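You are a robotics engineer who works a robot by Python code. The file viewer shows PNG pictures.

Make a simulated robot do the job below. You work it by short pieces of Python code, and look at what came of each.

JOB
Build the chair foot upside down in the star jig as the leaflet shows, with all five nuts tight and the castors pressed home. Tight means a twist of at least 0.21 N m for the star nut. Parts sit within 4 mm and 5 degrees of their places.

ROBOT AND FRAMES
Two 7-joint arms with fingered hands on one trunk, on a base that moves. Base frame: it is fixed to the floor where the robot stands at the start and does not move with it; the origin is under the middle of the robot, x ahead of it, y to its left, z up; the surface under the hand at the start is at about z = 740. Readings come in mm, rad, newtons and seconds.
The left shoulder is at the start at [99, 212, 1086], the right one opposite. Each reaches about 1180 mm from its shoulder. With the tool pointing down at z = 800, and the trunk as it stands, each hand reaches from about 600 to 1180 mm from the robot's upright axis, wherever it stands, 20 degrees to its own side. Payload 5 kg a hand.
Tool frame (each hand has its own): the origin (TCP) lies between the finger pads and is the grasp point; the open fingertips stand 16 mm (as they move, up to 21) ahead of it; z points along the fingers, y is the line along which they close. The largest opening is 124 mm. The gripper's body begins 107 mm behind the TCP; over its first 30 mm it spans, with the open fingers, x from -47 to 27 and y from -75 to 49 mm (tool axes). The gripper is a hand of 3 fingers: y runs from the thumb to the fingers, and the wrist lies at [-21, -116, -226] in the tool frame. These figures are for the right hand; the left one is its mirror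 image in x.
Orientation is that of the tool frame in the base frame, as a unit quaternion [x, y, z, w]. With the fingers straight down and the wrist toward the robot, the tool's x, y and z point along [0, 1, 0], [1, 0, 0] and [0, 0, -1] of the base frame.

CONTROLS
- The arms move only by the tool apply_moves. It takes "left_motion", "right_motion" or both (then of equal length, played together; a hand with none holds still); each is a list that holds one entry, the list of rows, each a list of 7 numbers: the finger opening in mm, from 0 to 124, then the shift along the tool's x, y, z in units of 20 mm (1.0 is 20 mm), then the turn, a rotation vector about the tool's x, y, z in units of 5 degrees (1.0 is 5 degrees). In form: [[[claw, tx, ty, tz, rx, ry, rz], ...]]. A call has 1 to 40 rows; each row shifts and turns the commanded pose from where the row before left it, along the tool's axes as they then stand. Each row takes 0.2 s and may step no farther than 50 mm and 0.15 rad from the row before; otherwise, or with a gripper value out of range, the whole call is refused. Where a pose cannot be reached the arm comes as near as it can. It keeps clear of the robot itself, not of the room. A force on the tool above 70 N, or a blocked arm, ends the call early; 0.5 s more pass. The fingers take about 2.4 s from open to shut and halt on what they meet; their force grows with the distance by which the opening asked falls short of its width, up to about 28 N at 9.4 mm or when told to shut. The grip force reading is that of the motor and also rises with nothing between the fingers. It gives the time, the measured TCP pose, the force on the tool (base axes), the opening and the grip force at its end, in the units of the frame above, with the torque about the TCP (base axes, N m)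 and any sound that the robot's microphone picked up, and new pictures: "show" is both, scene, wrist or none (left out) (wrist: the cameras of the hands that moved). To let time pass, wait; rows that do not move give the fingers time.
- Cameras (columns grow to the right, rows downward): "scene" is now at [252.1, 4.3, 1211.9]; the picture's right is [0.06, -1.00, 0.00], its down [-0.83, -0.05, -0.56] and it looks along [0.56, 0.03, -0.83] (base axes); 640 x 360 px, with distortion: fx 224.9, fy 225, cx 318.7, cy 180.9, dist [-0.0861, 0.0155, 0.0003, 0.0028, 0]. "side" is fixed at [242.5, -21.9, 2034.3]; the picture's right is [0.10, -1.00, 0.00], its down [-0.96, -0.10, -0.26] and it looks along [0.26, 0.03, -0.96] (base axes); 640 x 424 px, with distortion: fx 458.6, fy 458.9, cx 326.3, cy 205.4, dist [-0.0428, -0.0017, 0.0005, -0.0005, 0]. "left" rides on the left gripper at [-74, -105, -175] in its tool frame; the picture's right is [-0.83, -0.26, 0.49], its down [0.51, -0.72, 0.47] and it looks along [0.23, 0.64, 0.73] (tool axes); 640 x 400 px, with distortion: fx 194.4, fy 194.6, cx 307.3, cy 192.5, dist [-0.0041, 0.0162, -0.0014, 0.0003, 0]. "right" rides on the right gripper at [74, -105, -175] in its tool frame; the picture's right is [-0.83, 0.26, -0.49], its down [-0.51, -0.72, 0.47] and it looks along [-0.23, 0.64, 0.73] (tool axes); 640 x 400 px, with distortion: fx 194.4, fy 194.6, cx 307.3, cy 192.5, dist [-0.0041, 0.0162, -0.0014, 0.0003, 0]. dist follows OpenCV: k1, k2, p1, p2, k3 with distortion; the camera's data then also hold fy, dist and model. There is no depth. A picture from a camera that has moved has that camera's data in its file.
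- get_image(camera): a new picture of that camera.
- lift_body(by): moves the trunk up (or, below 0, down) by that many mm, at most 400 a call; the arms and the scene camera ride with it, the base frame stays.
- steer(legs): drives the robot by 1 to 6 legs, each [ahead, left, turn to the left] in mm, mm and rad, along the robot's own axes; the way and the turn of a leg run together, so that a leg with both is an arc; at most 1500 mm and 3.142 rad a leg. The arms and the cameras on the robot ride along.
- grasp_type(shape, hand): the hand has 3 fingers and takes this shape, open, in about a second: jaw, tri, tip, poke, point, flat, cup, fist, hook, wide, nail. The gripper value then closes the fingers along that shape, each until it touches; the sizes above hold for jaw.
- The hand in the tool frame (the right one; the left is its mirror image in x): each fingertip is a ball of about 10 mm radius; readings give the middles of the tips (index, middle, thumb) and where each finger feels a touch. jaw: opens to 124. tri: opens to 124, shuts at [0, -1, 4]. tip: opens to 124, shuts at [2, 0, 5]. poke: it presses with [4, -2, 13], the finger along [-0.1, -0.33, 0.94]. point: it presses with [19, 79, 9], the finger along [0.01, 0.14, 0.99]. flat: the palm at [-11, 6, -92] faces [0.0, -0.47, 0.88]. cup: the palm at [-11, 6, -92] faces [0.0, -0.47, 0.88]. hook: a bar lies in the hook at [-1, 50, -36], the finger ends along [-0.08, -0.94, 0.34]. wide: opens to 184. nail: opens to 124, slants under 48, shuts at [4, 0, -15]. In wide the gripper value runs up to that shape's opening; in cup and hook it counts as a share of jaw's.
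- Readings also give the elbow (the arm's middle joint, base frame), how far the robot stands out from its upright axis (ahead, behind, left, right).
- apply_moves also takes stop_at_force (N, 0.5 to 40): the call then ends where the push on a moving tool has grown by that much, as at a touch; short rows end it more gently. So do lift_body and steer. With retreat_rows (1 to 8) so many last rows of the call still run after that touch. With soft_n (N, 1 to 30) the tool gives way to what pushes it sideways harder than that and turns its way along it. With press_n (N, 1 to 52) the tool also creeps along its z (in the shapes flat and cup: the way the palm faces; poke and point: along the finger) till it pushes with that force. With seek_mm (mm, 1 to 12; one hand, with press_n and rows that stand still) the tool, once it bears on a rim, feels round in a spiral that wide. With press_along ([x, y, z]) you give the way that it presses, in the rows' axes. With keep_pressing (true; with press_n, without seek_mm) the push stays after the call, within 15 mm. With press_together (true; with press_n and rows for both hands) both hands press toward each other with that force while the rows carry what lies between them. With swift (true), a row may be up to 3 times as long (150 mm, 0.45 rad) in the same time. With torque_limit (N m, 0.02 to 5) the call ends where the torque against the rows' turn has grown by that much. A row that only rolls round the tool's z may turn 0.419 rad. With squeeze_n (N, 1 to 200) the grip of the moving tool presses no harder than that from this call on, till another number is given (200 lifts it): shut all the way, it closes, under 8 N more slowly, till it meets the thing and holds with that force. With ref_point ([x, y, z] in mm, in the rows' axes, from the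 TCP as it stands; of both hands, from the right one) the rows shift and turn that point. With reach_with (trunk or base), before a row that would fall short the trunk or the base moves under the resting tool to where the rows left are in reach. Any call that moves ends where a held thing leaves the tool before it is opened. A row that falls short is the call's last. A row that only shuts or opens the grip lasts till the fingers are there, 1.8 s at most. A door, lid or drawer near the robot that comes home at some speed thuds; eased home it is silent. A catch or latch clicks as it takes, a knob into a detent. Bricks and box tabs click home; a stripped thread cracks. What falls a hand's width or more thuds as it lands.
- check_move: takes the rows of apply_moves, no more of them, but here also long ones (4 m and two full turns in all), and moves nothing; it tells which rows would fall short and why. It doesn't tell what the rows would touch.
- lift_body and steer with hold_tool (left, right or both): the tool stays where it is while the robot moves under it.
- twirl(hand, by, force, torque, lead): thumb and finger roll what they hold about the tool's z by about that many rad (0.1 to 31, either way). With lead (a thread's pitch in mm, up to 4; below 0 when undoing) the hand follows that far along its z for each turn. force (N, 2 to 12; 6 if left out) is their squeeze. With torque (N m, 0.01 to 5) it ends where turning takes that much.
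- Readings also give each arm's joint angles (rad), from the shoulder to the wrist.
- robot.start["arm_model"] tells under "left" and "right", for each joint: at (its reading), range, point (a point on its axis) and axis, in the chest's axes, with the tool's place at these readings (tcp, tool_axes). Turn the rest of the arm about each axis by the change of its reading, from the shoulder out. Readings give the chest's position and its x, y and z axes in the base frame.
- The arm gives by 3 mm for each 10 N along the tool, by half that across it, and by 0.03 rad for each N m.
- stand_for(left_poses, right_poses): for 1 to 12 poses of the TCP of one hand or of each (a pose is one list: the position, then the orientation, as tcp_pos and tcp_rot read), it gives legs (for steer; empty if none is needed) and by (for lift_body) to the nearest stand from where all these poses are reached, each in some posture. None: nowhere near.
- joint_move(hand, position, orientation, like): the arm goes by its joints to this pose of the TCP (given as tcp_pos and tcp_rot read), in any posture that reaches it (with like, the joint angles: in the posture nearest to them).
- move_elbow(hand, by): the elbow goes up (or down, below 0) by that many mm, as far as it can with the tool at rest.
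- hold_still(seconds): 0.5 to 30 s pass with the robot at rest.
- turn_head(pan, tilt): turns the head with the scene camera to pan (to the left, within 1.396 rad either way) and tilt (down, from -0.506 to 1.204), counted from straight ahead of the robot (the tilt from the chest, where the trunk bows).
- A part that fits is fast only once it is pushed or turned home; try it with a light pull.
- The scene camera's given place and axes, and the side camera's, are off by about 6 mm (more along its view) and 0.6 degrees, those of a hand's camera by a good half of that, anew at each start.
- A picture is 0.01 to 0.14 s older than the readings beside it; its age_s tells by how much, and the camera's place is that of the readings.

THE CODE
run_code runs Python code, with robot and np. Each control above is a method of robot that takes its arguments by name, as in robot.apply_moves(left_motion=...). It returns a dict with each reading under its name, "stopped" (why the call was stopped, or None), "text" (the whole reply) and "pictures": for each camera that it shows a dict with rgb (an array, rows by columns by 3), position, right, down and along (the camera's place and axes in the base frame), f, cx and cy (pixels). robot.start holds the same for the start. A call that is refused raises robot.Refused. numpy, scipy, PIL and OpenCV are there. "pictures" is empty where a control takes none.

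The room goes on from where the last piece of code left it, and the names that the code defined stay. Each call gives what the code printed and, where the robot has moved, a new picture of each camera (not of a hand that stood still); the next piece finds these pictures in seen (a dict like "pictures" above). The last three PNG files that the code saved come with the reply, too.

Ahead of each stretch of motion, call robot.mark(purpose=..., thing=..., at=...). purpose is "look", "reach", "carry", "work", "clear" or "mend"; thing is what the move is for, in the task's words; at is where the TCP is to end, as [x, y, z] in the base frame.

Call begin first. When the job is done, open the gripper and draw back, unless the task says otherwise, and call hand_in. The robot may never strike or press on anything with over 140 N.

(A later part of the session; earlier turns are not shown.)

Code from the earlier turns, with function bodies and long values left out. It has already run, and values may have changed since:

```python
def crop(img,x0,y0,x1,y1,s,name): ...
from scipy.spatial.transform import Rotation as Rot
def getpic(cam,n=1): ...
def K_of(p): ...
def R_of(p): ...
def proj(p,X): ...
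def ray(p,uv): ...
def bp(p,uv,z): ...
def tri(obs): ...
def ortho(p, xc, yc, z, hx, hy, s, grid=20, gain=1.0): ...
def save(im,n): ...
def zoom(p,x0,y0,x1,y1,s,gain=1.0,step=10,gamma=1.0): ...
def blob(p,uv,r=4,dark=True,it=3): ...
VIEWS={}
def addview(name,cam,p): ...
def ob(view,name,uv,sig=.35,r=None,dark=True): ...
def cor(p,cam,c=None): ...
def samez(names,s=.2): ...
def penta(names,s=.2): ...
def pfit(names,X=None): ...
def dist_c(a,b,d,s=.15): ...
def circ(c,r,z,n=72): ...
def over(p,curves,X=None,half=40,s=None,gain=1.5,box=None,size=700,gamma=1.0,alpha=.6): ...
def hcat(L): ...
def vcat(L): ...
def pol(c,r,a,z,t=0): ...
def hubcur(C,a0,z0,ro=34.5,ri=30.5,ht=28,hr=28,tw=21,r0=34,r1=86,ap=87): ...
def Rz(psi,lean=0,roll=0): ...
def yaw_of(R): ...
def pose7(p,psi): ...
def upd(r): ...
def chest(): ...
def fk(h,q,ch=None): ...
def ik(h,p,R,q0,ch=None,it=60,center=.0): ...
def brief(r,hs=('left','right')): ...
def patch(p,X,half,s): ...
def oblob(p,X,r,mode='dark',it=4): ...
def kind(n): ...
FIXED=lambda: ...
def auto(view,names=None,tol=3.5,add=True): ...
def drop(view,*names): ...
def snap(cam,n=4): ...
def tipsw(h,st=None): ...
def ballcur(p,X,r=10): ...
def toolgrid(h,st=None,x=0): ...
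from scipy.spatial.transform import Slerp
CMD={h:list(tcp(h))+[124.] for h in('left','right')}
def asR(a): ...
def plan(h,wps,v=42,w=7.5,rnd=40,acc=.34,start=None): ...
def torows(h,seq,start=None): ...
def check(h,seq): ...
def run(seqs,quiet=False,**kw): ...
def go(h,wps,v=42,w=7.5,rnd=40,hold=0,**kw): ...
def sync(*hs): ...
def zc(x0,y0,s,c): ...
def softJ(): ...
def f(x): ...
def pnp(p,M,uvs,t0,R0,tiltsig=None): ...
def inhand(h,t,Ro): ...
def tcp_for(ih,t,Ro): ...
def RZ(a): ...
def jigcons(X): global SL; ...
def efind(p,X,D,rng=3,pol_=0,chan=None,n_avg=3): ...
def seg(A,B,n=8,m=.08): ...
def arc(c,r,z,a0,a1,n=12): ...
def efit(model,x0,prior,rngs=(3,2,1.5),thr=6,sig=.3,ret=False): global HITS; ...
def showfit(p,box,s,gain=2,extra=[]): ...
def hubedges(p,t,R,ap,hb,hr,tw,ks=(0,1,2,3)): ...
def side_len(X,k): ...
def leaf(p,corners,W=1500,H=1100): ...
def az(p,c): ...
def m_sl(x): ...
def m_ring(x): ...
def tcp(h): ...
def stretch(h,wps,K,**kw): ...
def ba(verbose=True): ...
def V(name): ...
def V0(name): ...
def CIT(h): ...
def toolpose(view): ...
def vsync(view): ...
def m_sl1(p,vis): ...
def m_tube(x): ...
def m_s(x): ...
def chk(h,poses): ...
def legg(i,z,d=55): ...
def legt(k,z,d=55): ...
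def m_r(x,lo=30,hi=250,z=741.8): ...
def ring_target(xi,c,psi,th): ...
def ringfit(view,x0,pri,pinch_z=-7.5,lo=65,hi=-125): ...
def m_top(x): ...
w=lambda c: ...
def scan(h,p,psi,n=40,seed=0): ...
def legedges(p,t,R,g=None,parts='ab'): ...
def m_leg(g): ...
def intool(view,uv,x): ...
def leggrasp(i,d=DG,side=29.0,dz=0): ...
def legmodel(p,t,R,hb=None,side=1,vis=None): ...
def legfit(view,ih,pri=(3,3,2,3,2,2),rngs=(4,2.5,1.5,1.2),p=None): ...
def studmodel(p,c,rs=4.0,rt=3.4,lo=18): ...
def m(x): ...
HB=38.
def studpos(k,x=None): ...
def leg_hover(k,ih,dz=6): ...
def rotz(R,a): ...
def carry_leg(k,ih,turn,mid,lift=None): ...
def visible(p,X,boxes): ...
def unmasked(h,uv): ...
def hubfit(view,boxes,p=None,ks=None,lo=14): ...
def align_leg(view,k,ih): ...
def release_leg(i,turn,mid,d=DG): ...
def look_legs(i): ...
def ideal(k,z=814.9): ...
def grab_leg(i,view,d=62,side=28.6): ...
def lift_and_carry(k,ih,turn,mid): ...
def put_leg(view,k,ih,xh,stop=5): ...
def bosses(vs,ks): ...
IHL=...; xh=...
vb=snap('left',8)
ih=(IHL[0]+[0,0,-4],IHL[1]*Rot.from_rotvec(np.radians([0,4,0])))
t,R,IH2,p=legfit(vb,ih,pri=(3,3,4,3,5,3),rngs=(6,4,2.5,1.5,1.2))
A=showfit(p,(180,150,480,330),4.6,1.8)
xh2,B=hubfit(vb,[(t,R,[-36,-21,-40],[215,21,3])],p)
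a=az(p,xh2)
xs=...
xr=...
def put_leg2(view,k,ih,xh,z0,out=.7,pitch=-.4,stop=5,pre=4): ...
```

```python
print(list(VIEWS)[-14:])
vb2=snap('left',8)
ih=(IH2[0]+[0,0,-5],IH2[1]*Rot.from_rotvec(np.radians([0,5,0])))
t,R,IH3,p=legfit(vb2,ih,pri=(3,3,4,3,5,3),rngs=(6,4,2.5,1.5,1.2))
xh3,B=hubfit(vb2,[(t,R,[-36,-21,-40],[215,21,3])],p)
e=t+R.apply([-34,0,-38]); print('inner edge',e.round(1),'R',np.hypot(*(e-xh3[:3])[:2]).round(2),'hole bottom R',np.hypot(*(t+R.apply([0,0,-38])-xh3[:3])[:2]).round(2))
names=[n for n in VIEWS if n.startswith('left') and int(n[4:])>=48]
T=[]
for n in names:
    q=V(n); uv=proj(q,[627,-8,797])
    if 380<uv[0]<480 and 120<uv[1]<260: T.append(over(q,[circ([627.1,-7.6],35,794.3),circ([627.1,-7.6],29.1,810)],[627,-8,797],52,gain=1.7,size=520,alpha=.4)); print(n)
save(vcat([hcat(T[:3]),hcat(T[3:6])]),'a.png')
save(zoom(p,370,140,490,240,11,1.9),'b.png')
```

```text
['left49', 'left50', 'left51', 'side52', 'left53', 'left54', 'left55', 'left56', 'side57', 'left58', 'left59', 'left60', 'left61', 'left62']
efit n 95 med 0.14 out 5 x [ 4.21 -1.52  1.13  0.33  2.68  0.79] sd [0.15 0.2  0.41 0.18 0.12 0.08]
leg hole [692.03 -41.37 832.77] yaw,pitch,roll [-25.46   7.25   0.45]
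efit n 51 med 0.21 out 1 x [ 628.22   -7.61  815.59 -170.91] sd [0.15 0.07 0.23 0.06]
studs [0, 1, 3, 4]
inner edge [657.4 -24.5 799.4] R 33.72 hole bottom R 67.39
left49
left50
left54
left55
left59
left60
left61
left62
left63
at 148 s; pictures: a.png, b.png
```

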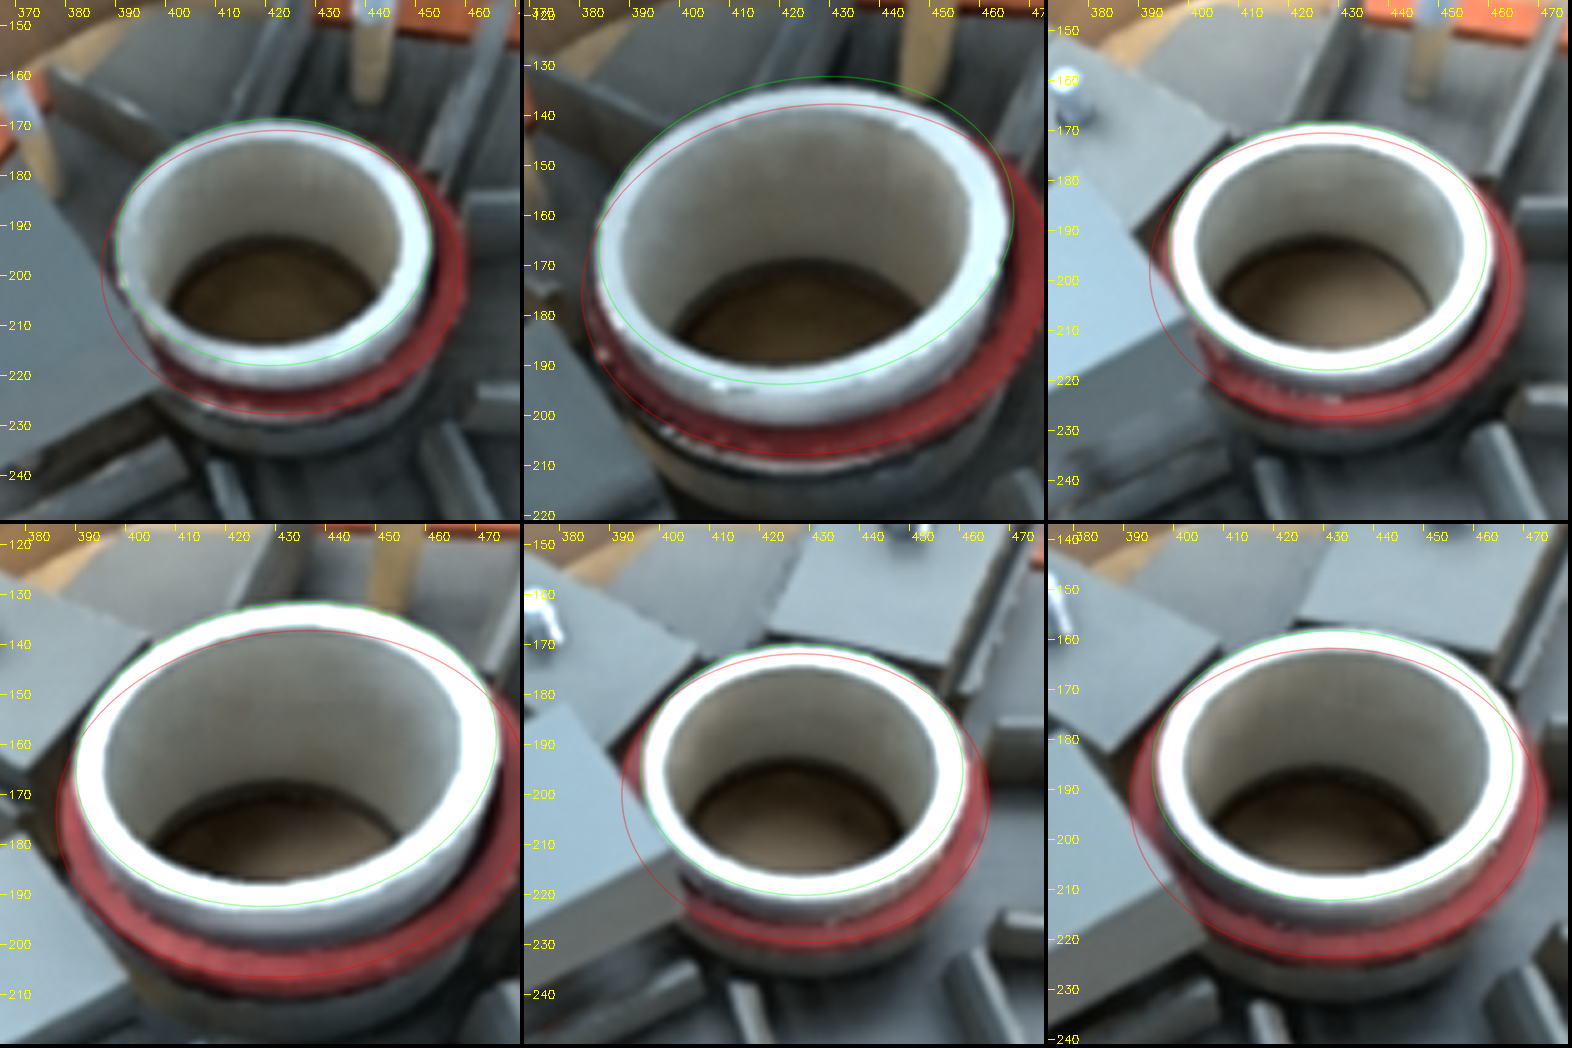

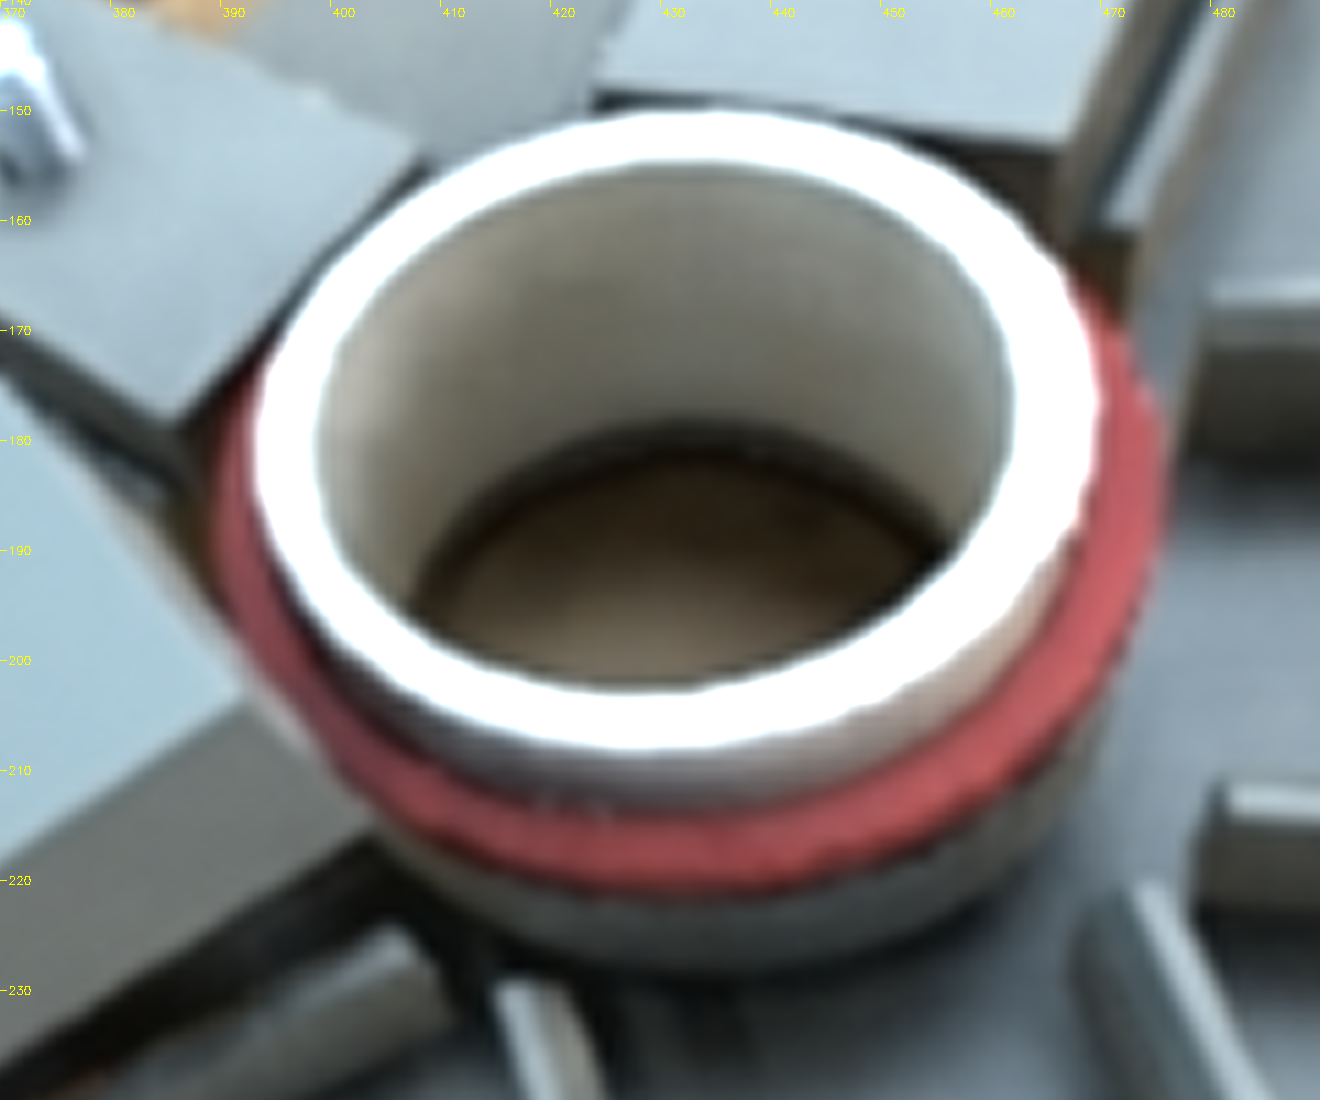

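```python
def legpose(k,xh,ih,dz,out,pitch=0):
    a=xh[3]+72*k; S=pol(xh,70+out,a,xh[2]); d=ideal(k)-studpos(k); Rl=Rot.from_euler('ZY',[np.degrees(np.arctan2(d[1],d[0])),pitch],degrees=True)
    return tcp_for(ih,S+[0,0,dz]+Rl.apply([0,0,HB]),Rl)
def ease(h,p1,R1,n):
    p0,R0,g=CMD[h]; sl=Slerp([0,1],Rot.concatenate([R0,R1]))
    return [(p0+(p1-p0)*f,sl(f),g) for f in (1-np.cos(np.linspace(0,np.pi,n+1)[1:]))/2]
vsync(vb2)
print('thumb depth under top',(IH3[1].inv().apply(np.array([2,-30.4,3])-IH3[0])).round(1),(IH3[1].inv().apply(np.array([15.2,3.5,5.7])-IH3[0])).round(1))
r=run({'left':ease('left',*legpose(2,xh3,IH3,-12,1.5),5)})
vb3=snap('left',8)
t,R,IH4,p=legfit(vb3,IH3,pri=(3,3,4,3,5,3),rngs=(4,2.5,1.5,1.2)); A=showfit(p,(180,150,480,330),4.6,1.8)
xh4,B=hubfit(vb3,[(t,R,[-36,-21,-40],[215,21,3])],p)
def rep(t,R,xh,k):
    e=t+R.apply([-34,0,-38]); b=t+R.apply([0,0,-38]); a=RZ(xh[3]+72*k).inv()
    print('inner edge (r,t,z)',(a.apply(e-[*xh[:2],0])).round(2),'hole bottom',(a.apply(b-[*xh[:2],0])).round(2))
rep(t,R,xh4,2); save(vcat([A,B]),'a.png')
```

```text
vsync [0.3 1.  0. ] [0.1  0.1  0.16]
thumb depth under top [60.8 18.7 -3.8] [ 73.9 -15.3  -5.6]
t 149.7 stopped None
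left [736.9 -76.4 836.9] yaw -116.45 tilt [12.   -2.74] F [-3.7, 2.9, -3.7] T [0.06, 0.11, 0.01] gap 18.5 gf 27.9
   q [1.723, 0.41, -1.658, 1.377, 1.899, -0.93, -1.337] elb [496.4, 368.4, 1171.0] tips [[-3.0, 12.0, 4.3], [16.4, 11.6, 4.9], [1.0, -36.9, 4.5]]
   err [-1.84 -0.29 -1.71] [-0.4  -0.05  0.43]
    ['left_touch: [[-5.2, 4.7, 4.6], [14.5, 4.1, 5.7], [0.6, -30.1, 3.2]]', "left joints allow a turn about the tool's z of: [2.094, -0.524]"]
efit n 102 med 0.16 out 1 x [-1.24 -0.23 -1.99  0.28 -1.67  0.28] sd [0.13 0.19 0.39 0.18 0.11 0.08]
leg hole [689.32 -40.01 837.77] yaw,pitch,roll [-25.59  -2.     0.01]
efit n 57 med 0.29 out 1 x [ 629.87   -8.45  816.08 -170.94] sd [0.12 0.06 0.22 0.07]
studs [0, 1, 3, 4]
inner edge (r,t,z) [ 34.65  -1.96 798.6 ] hole bottom [ 68.62  -1.17 799.79]
at 150 s; pictures: scene, left, side, a.png
```

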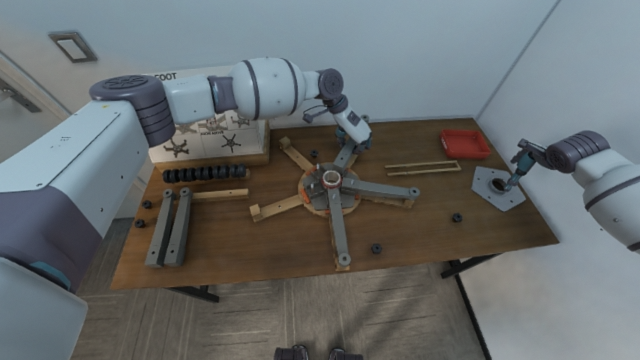

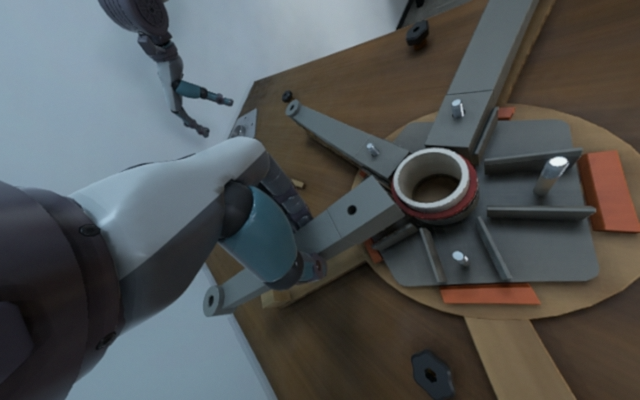

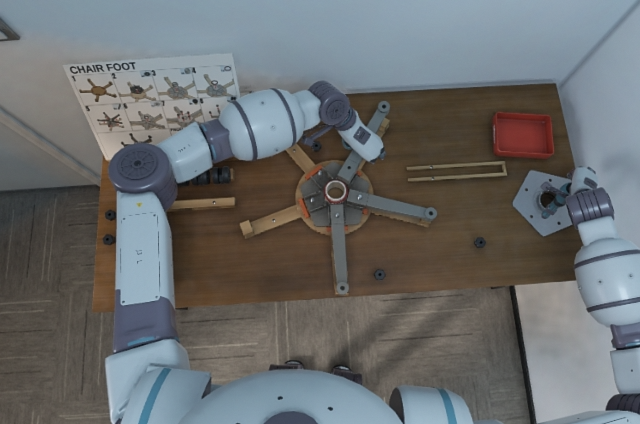

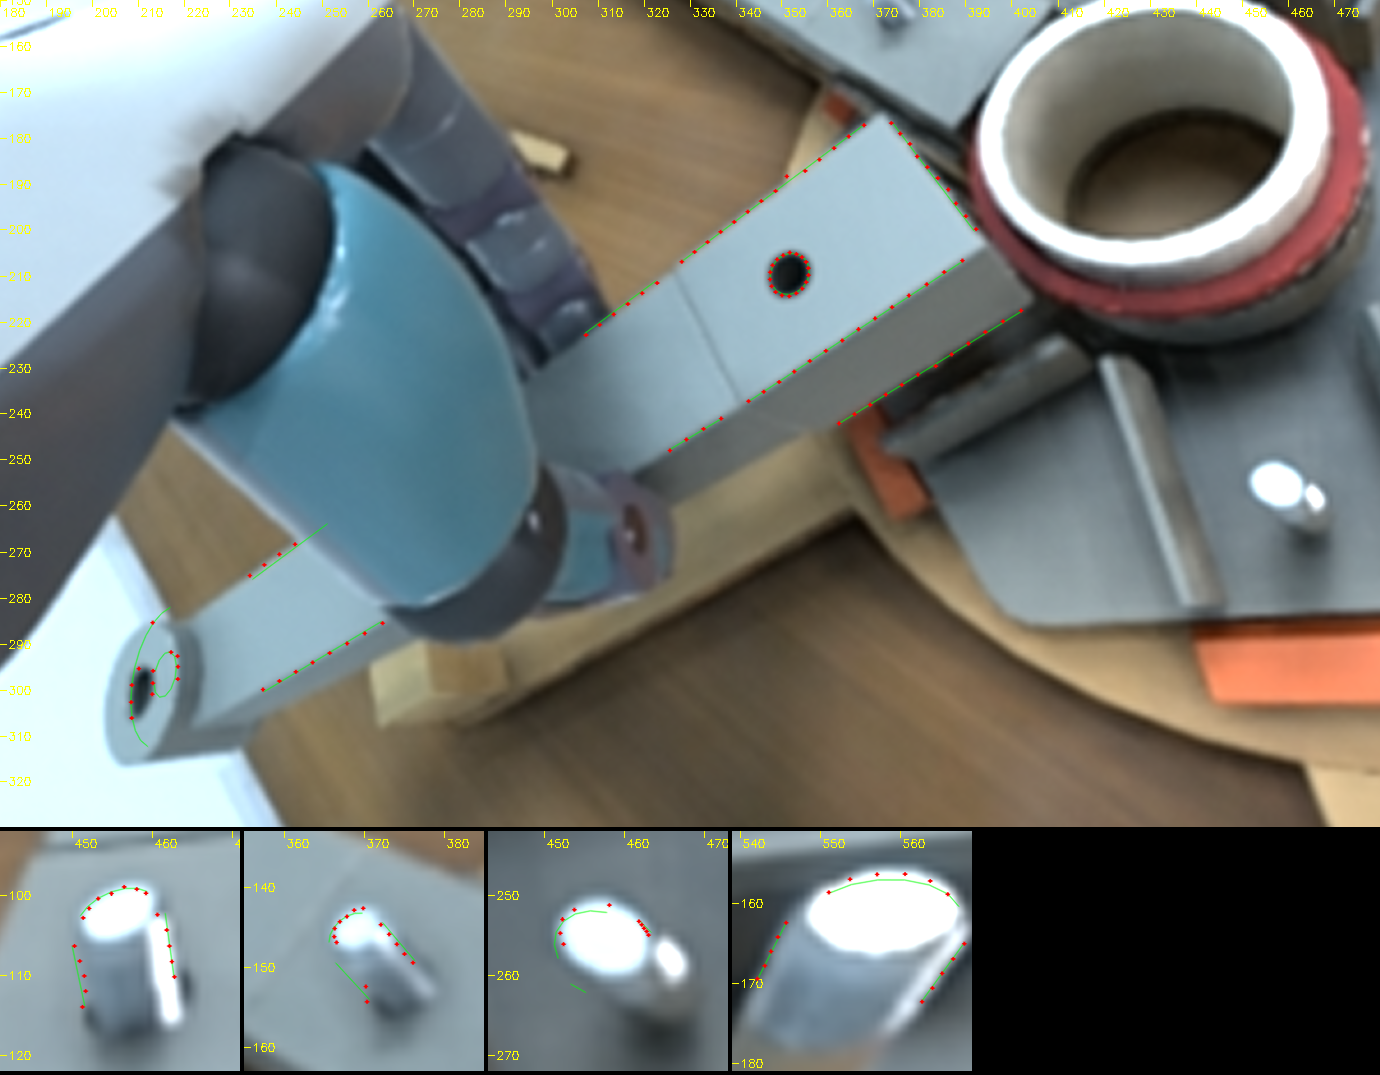

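```python
import io,contextlib
legfit0=legfit
def legfit(view,ih,pri=(3,3,3,3,3,2),rngs=(2.5,1.5,1.2),p=None):
    p=p or V(view); tp,tR=toolpose(view); best=None
    for dp in(-3,0,3):
        for dx in(-4,0,4):
            ih2=(ih[0]+ih[1].apply([dx,0,0]),ih[1]*Rot.from_rotvec(np.radians([0,dp,0])))
            with contextlib.redirect_stdout(io.StringIO()): t,R,i3,_=legfit0(view,ih2,(5,5,5,4,5,4),(5,3,1.5),p)
            sc=sum(np.minimum(efind(p,X,D,.5,**o)[2],25).sum() for _,X,D,o in legmodel(p,t,R))
            if best is None or sc>best[0]: best=(sc,i3)
    return legfit0(view,best[1],pri,(1.5,1.2),p)
t,R,IH3,p2=legfit(vb2,IH3); rep(t,R,xh3,2)
t,R,IH4,p=legfit(vb3,IH3); A=showfit(p,(180,150,480,330),4.6,1.8); rep(t,R,xh4,2)
print('thumb / middle in leg',(IH4[1].inv().apply(np.array([.6,-30.1,3.2])-IH4[0])).round(1),(IH4[1].inv().apply(np.array([14.5,4.1,5.7])-IH4[0])).round(1))
save(A,'a.png')
vs=snap('side',6); bosses(vs,[0,1])
```

```text
efit n 108 med 0.12 out 2 x [ 0.06 -0.02 -0.04  0.02 -0.01  0.02] sd [0.15 0.21 0.42 0.17 0.11 0.07]
leg hole [692.05 -41.31 832.94] yaw,pitch,roll [-24.42   5.17   0.56]
inner edge (r,t,z) [ 34.91  -2.41 798.16] hole bottom [ 68.74  -0.94 795.1 ]
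efit n 113 med 0.13 out 1 x [-0.   -0.01 -0.03 -0.02 -0.01  0.02] sd [0.09 0.18 0.37 0.17 0.11 0.07]
leg hole [689.3  -39.91 837.95] yaw,pitch,roll [-24.52  -3.99  -0.06]
inner edge (r,t,z) [ 35.99  -2.48 797.67] hole bottom [ 69.88  -1.05 800.04]
thumb / middle in leg [61.  17.2 -6.4] [ 73.8 -17.5  -8.7]
boss 0 off [-0.1 -0.9] 11.2
boss 1 off [ 0.8 -2.7] 10.6
at 150 s; pictures: a.png
```

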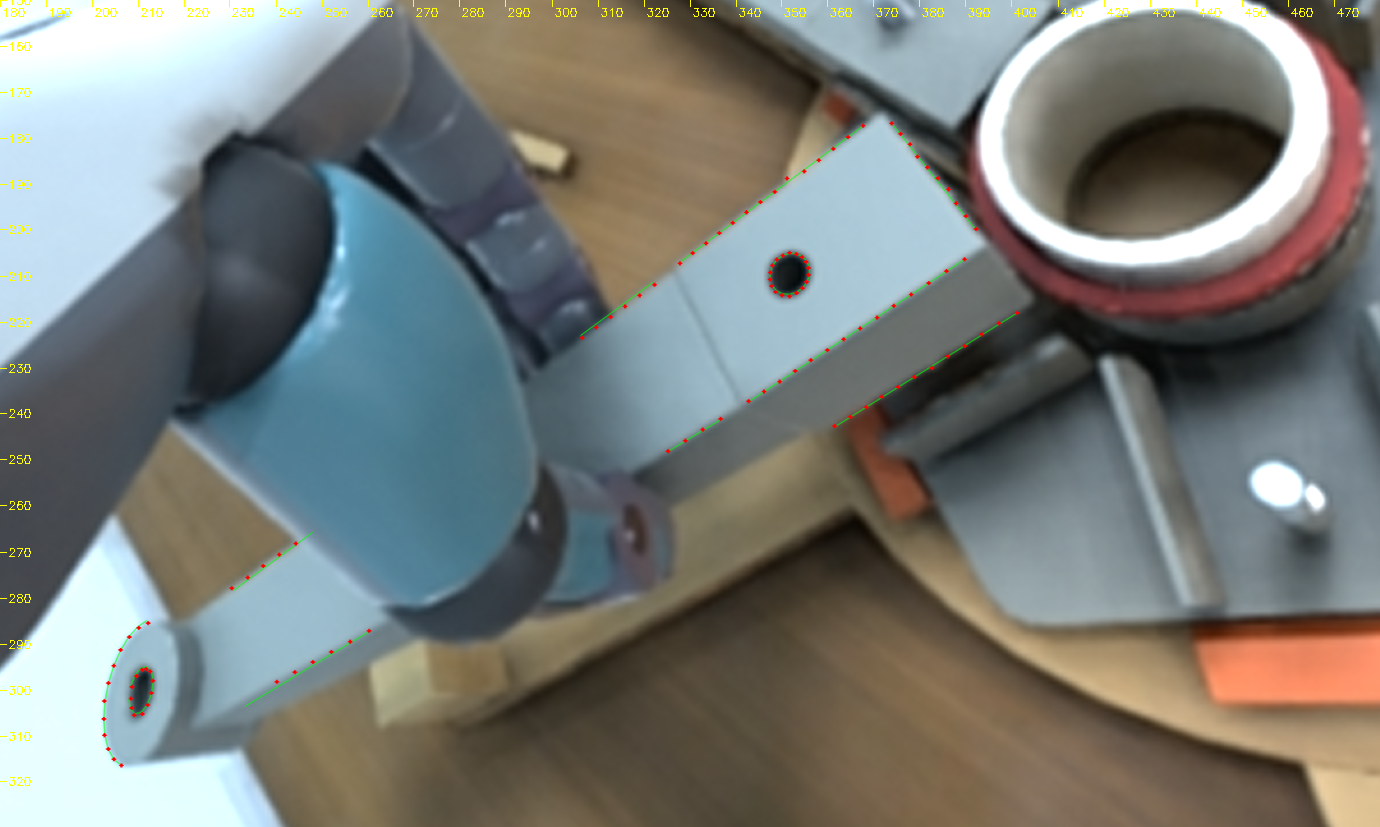

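```python
sync('left'); p,R_,g=CMD['left']
r=run({'left':[(p-[0,0,z],R_,0) for z in(1,2.5,4,5.5,7)]},stop_at_force=4)
vb4=snap('left',8)
t,R,IH5,p=legfit(vb4,IH4); A=showfit(p,(180,150,480,330),4.6,1.8)
xh5,B=hubfit(vb4,[(t,R,[-36,-21,-40],[215,21,3])],p); rep(t,R,xh5,2); save(vcat([A,B]),'a.png')
```

```text
t 151.0 stopped None
left [739.3 -76.  830.4] yaw -116.57 tilt [11.86 -2.83] F [-2.5, 1.4, -0.5] T [0.07, 0.24, 0.05] gap 18.5 gf 28.1
   q [1.712, 0.405, -1.655, 1.363, 1.897, -0.93, -1.346] elb [498.5, 368.6, 1165.9] tips [[-3.0, 12.0, 4.3], [16.7, 10.8, 6.2], [1.0, -36.9, 4.5]]
   err [2.4 0.4 0.5] [-0.07  0.14 -0.12]
    ['left_touch: [[-5.0, 4.4, 5.0], [14.4, 4.1, 6.6], [1.8, -30.0, 3.1]]', "left joints allow a turn about the tool's z of: [2.094, -0.524]"]
efit n 113 med 0.13 out 1 x [ 0.03 -0.01 -0.01 -0.    0.    0.  ] sd [0.11 0.19 0.36 0.17 0.1  0.07]
leg hole [691.34 -40.06 835.36] yaw,pitch,roll [-24.91  -0.54   0.17]
efit n 55 med 0.23 out 1 x [ 628.78   -7.88  815.94 -170.79] sd [0.11 0.05 0.21 0.06]
studs [0, 1, 3, 4]
inner edge (r,t,z) [ 36.72  -1.52 797.04] hole bottom [ 70.7   -0.41 797.36]
at 151 s; pictures: scene, left, side, a.png
```

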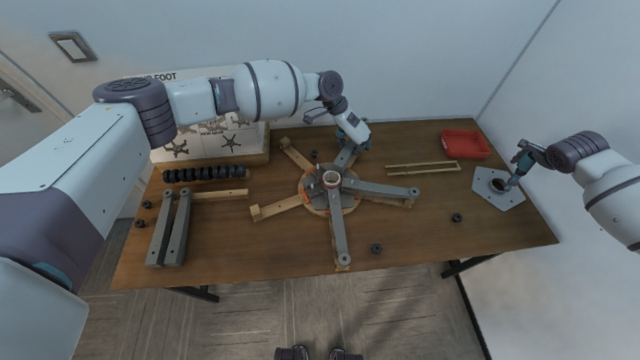

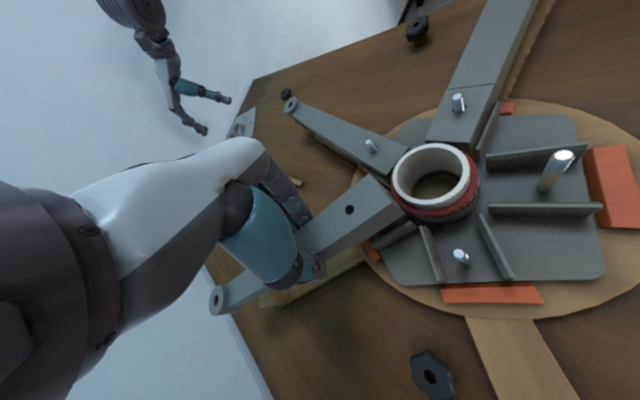

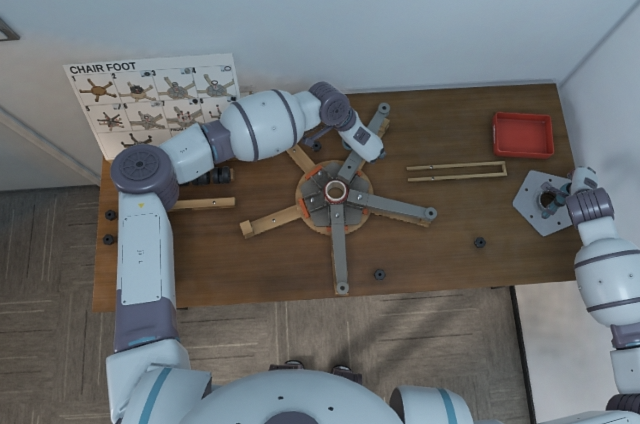

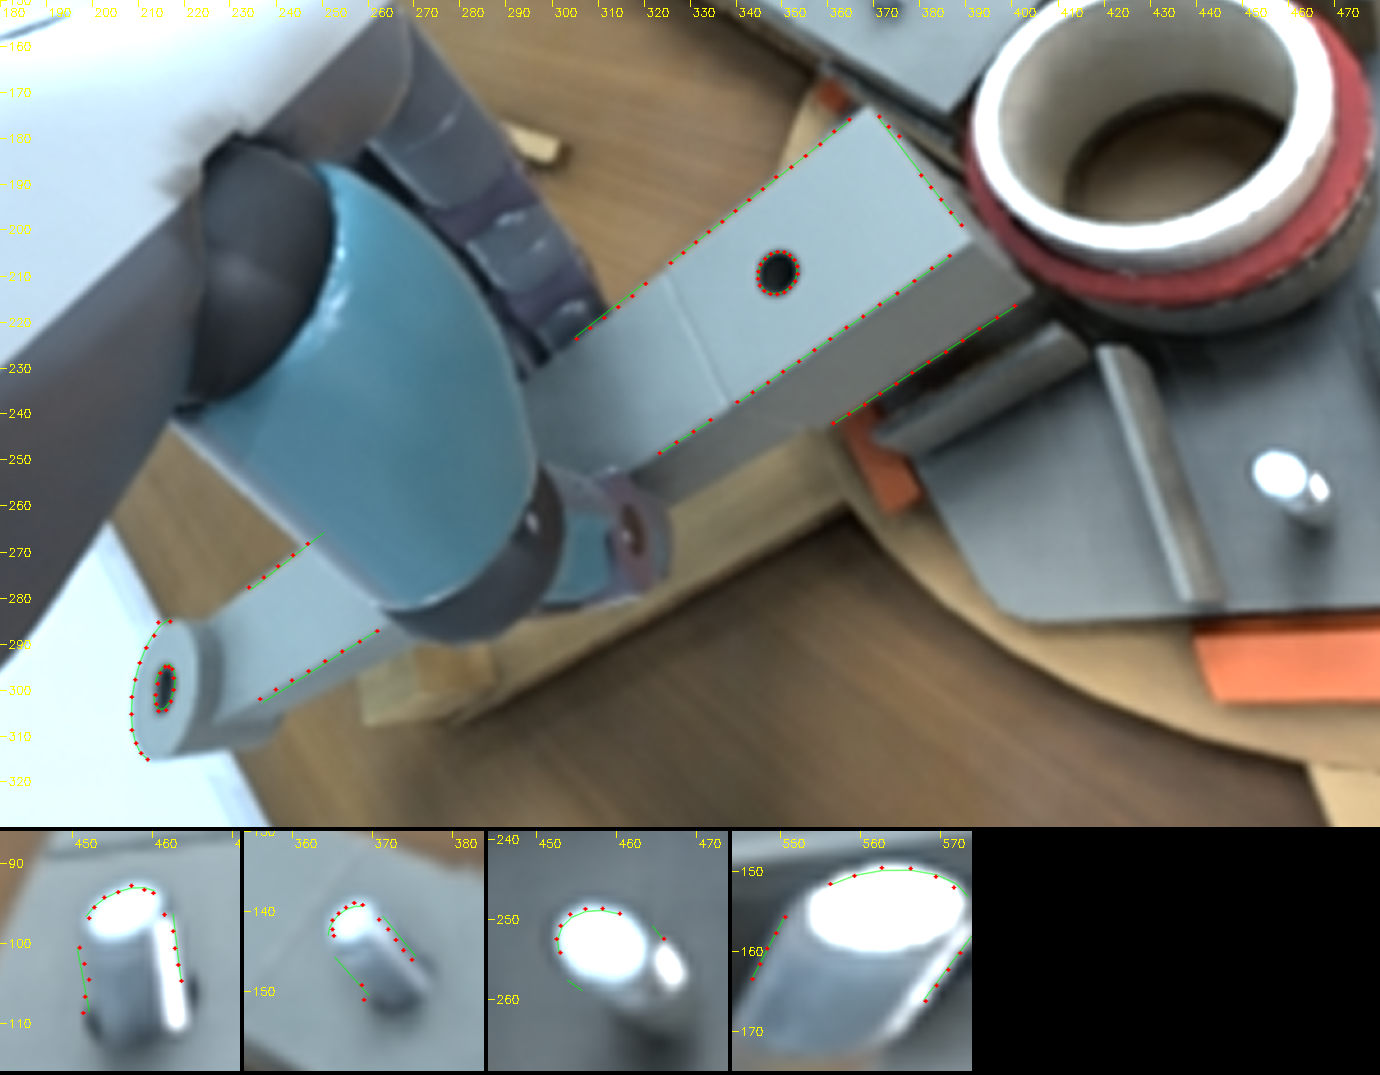

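```python
import inspect
v=snap('left',8); vs=snap('side',6); vc=snap('scene',6)
save(zoom(V(v),170,100,520,370,4.2,1.8),'a.png')
c=proj(V(vs),np.array([627,-8,790.])); print(c)
save(zoom(V(vs),int(c[0])-110,int(c[1])-110,int(c[0])+110,int(c[1])+110,5,1.3),'b.png')
c=proj(V(vc),np.array([627,-8,790.])); print(c)
save(zoom(V(vc),int(c[0])-130,int(c[1])-90,int(c[0])+130,int(c[1])+110,5,1.3),'c.png')
```

```text
[334.76389954 192.56425362]
[330.7001535  180.73889193]
at 151 s; pictures: a.png, b.png, c.png
```

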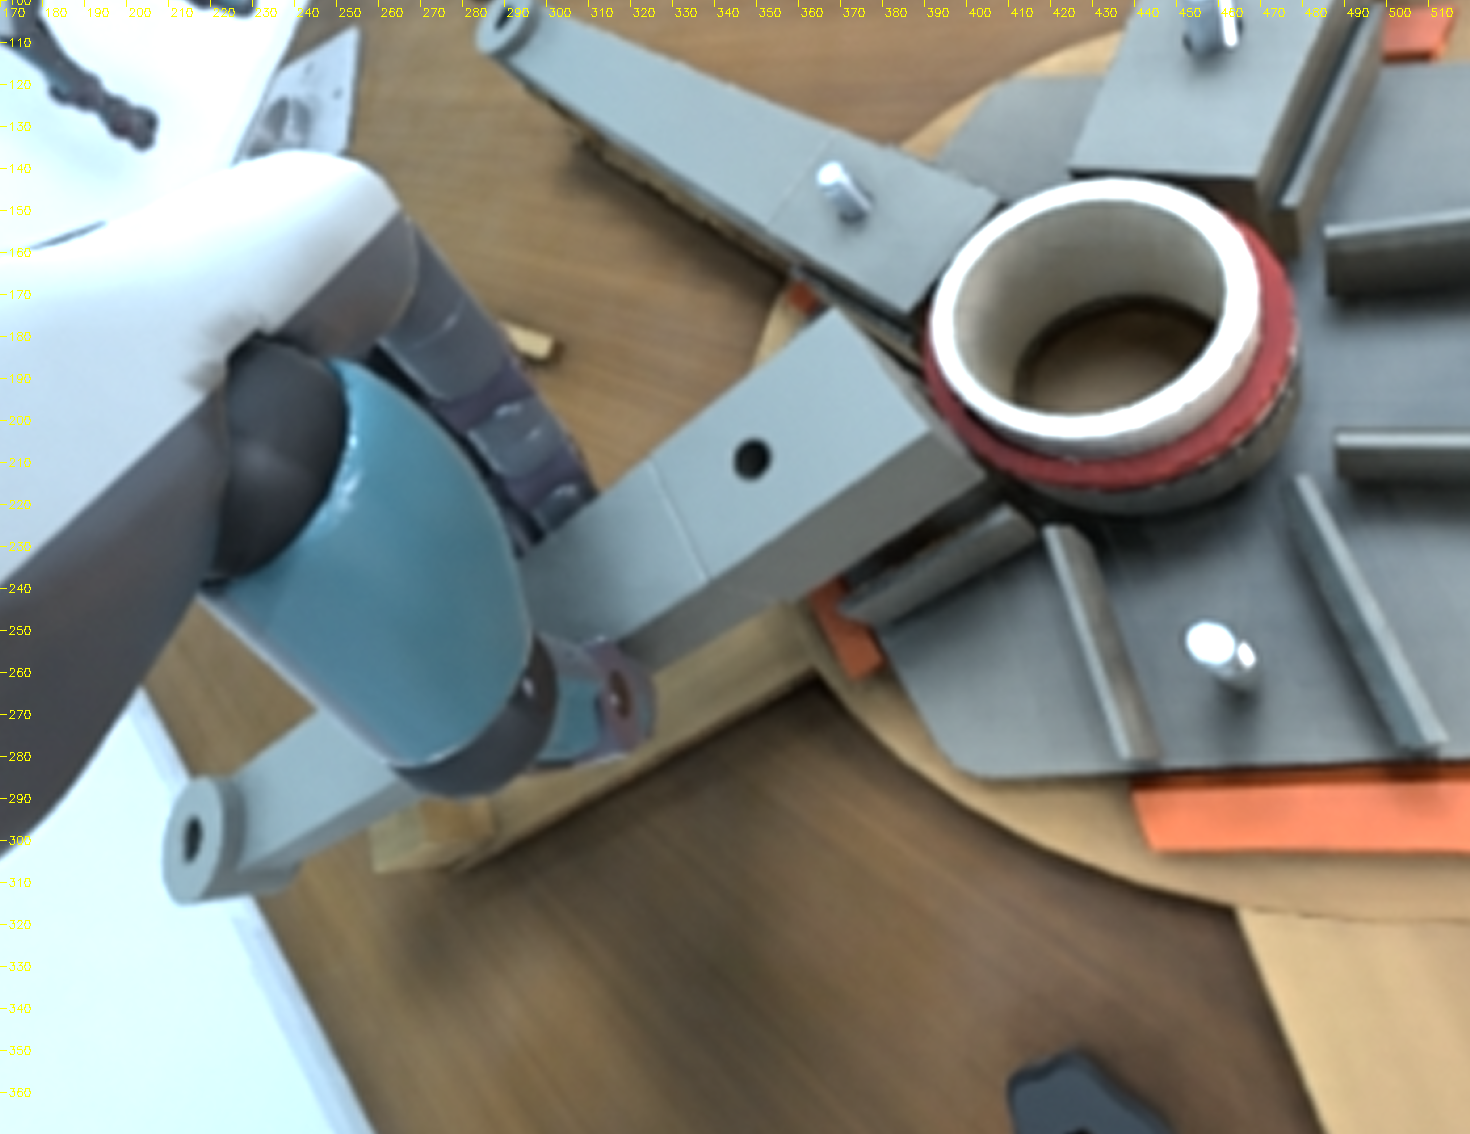

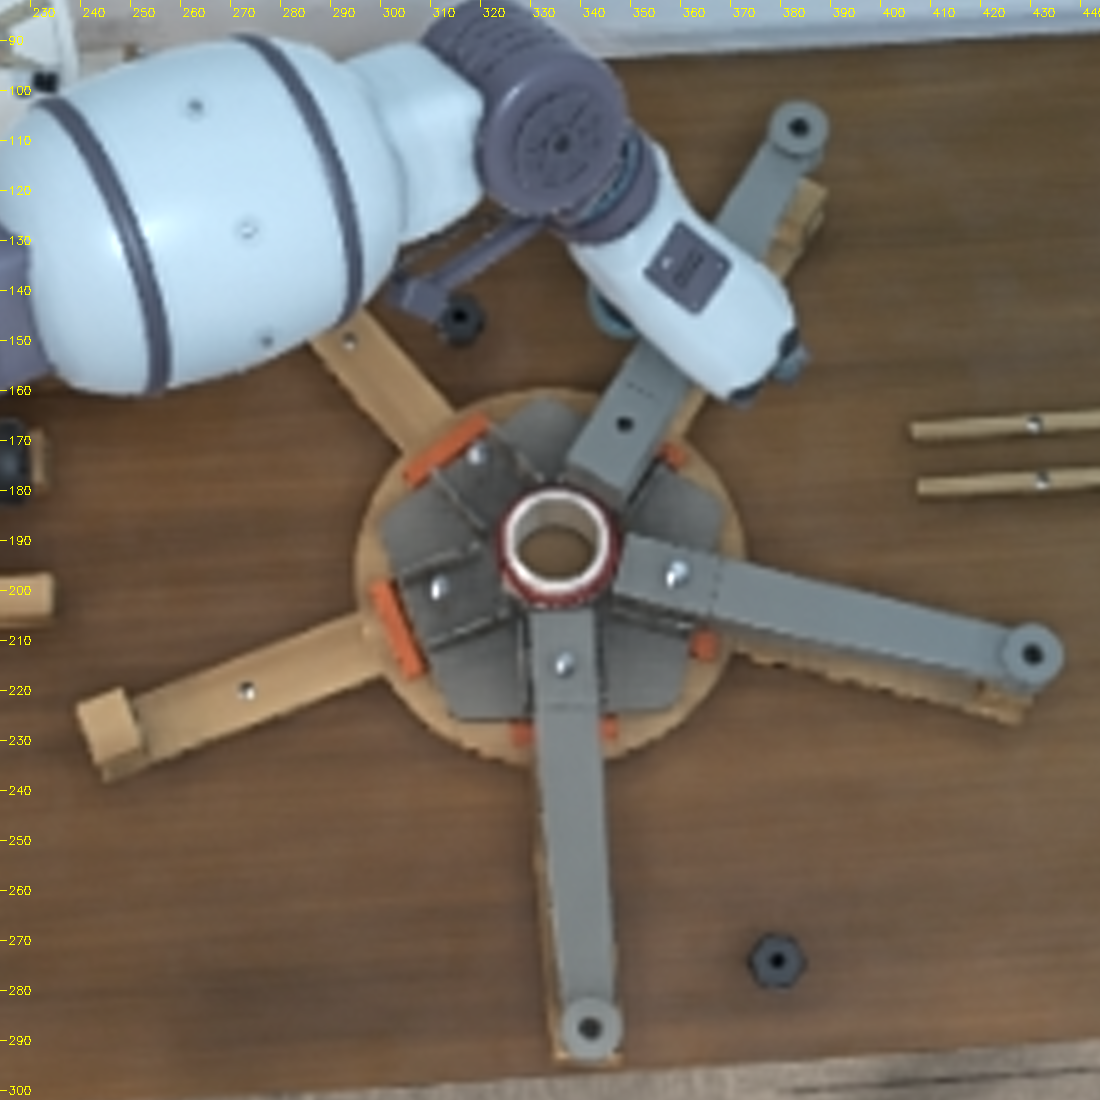

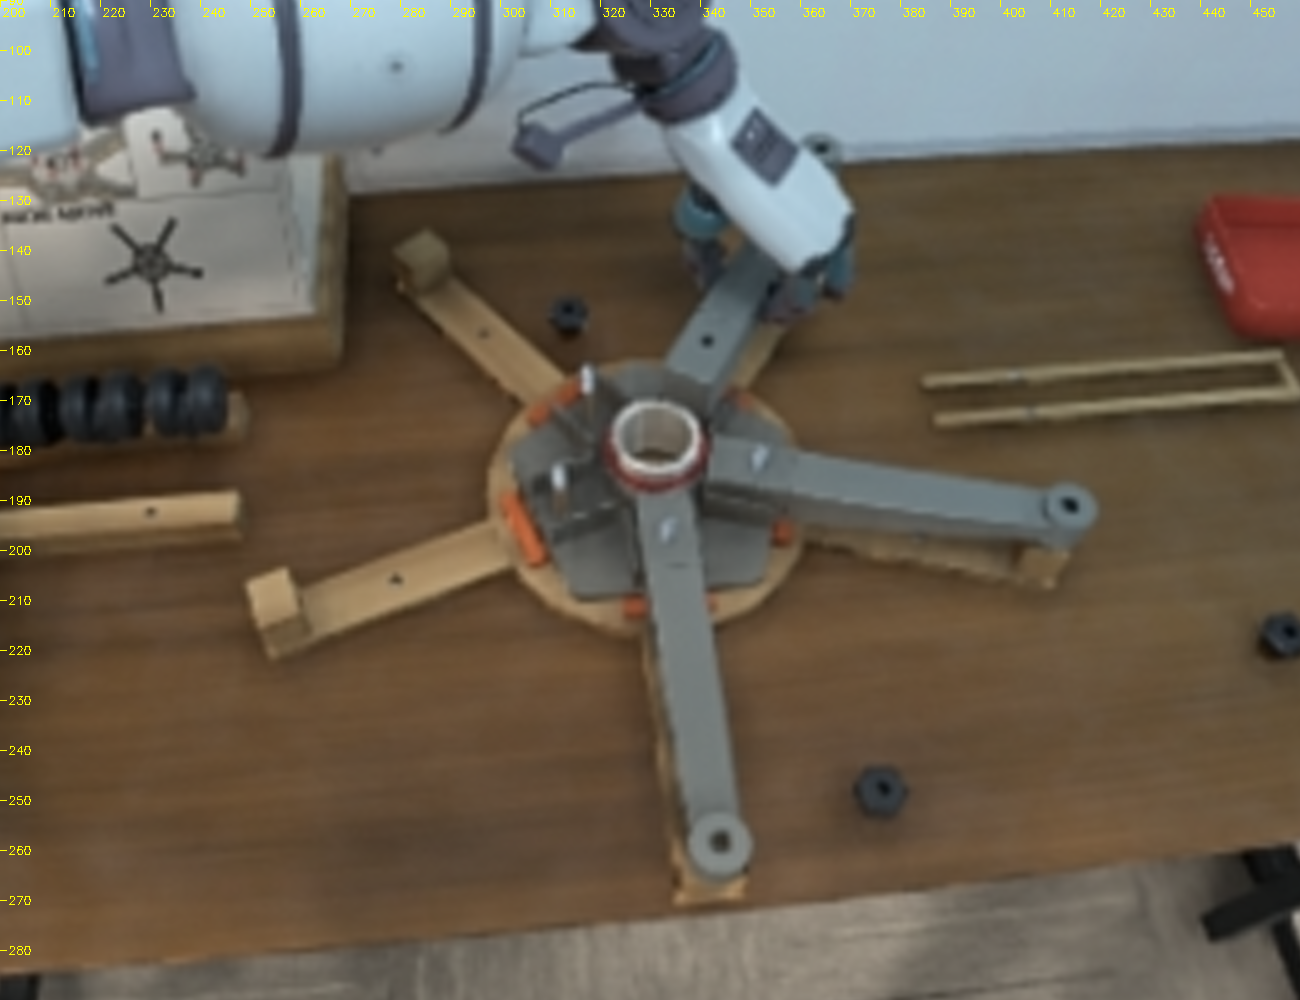

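```python
v0=v
p=V(v)
xh,T=hubfit(v,[],ks=[0,1,3]); print(xh)
cur=[]
for k in (2,3,4):
    for t in(-20.5,20.5):
        for j,z in enumerate((778,783,788)):
            cur.append((np.array([pol(xh,r,xh[3]+72*k,z,t) for r in(40,87)]),j))
        cur.append((np.array([pol(xh,r,xh[3]+72*k,758,t) for r in(40,87)]),3))
save(over(p,cur,box=(350,130,530,300),size=1300,gain=1.8),'a.png')
t,R,ih6,q=legfit(v,IH5); rep(t,R,xh,2); print(R.as_euler('ZYX',degrees=True))
```

```text
efit n 39 med 0.18 out 0 x [ 628.68   -8.04  815.71 -170.75] sd [0.11 0.08 0.23 0.06]
studs [0, 1, 3]
[ 628.68152437   -8.0404346   815.71333662 -170.7540897 ]
efit n 113 med 0.11 out 1 x [ 0.02 -0.03 -0.08  0.01 -0.02  0.01] sd [0.11 0.19 0.36 0.17 0.1  0.07]
leg hole [691.34 -40.08 835.31] yaw,pitch,roll [-24.91  -0.55   0.19]
inner edge (r,t,z) [ 36.75  -1.36 796.98] hole bottom [ 70.73  -0.27 797.31]
[-24.91118523  -0.55429158   0.1892301 ]
at 151 s; pictures: a.png
```

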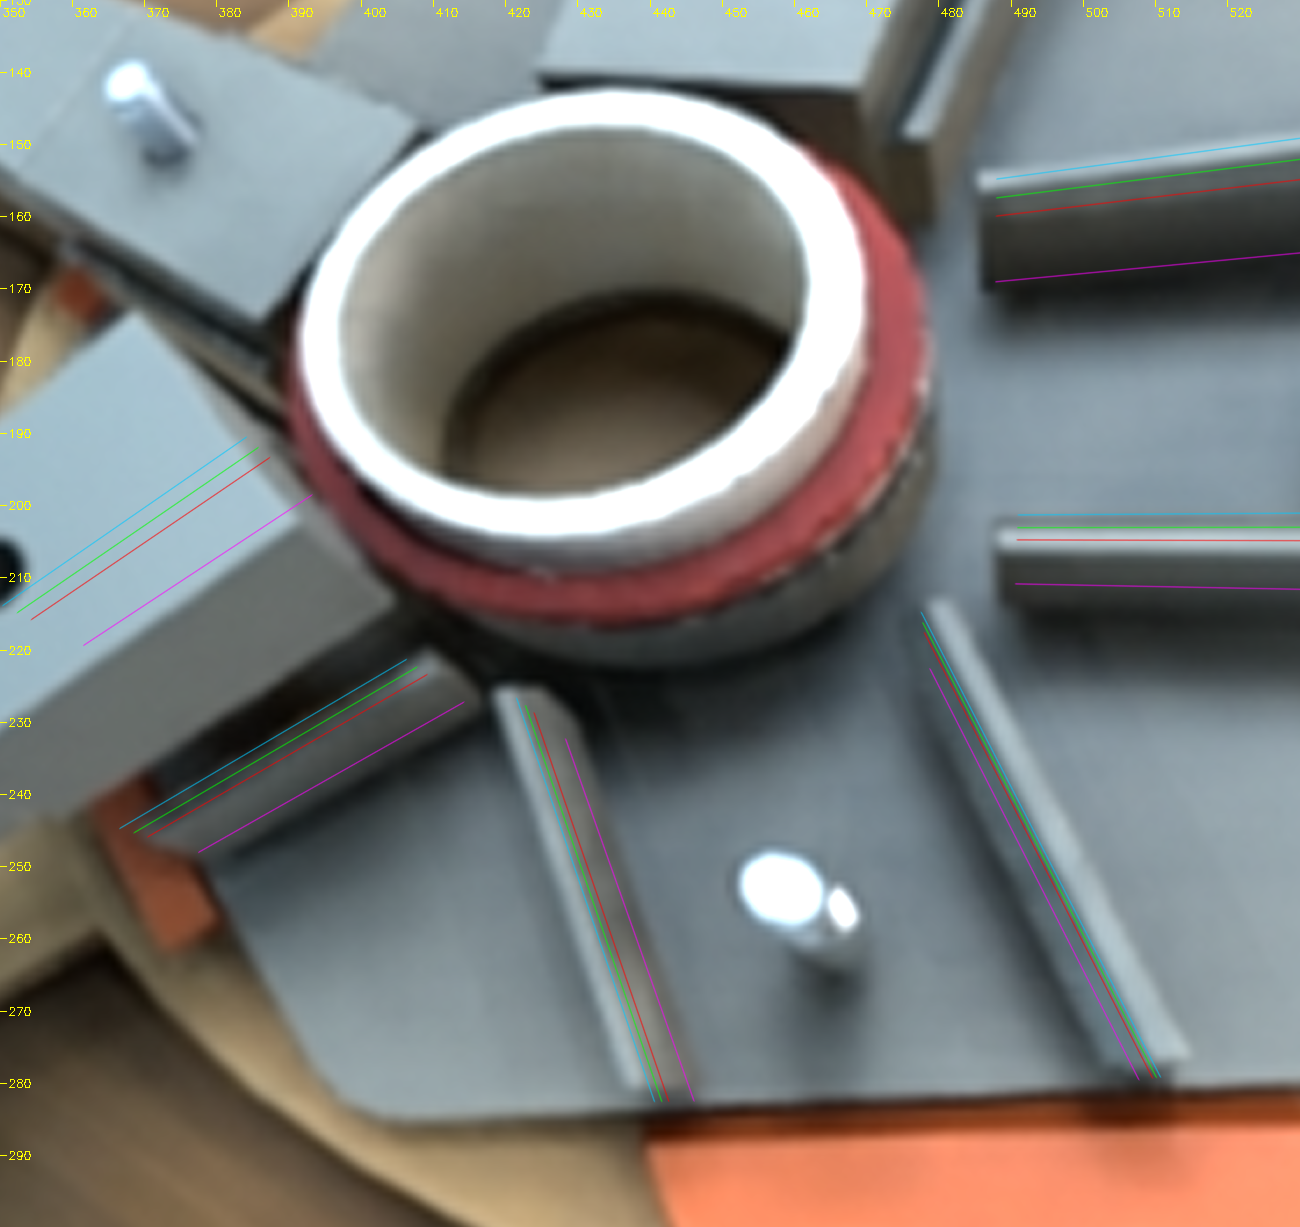

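```python
vb5=v; IH6=ih6; xh6=xh
def freepose(xh,ih,a,out,zb,pitch=0):
    Rl=Rot.from_euler('ZY',[a,pitch],degrees=True)
    return tcp_for(ih,pol(xh,70+out,a,zb)+Rl.apply([0,0,HB]),Rl)
vsync(vb5); a2=xh[3]+144
p0,R0,_=CMD['left']; d_in=-0.6*np.array([np.cos(np.radians(a2)),np.sin(np.radians(a2)),0])
w=[(p0+d_in+[0,0,3],R0,None,4),(p0+d_in+[0,0,27],R0,None,9)]
pm,Rm=freepose(xh,IH6,a2+18,3,826); w.append((pm,Rm,None,25))
pm,Rm=freepose(xh,IH6,a2+35,6,822); w.append((pm,Rm,None,25))
pe,Re=freepose(xh,IH6,a2+36,4.5,792); w.append((pe,Re,None,10))
s=plan('left',w,v=30,w=6,rnd=[1,5,20,12]); print(len(s),check('left',s).split('\n')[0])
for p_,R_,_ in s:
    t_=p_+R_.apply(IH6[0]); Rl=R_*IH6[1]; b=t_+Rl.apply([0,0,-38]); print(RZ(a2).inv().apply(b-[*xh[:2],0]).round(1),end=' ')
```

```text
vsync [-0.7  0.   0.5] [ 0.12 -0.01  0.03]
14 every row is in reach
[ 70.2  -0.3 800.4] [ 70.1  -0.3 808.3] [ 70.1  -0.3 817.2] [ 70.    1.2 823.8] [ 69.5   5.5 824.7] [ 69.1  13.  825.3] [ 68.2  21.2 825.4] [ 66.5  28.7 824.7] [ 64.2  36.  823.4] [ 63.   40.2 821.2] [ 62.2  42.5 816.5] [ 61.3  43.7 806.9] [ 60.6  43.8 797. ] [ 60.3  43.8 792. ]
at 151 s; pictures: scene, side
```

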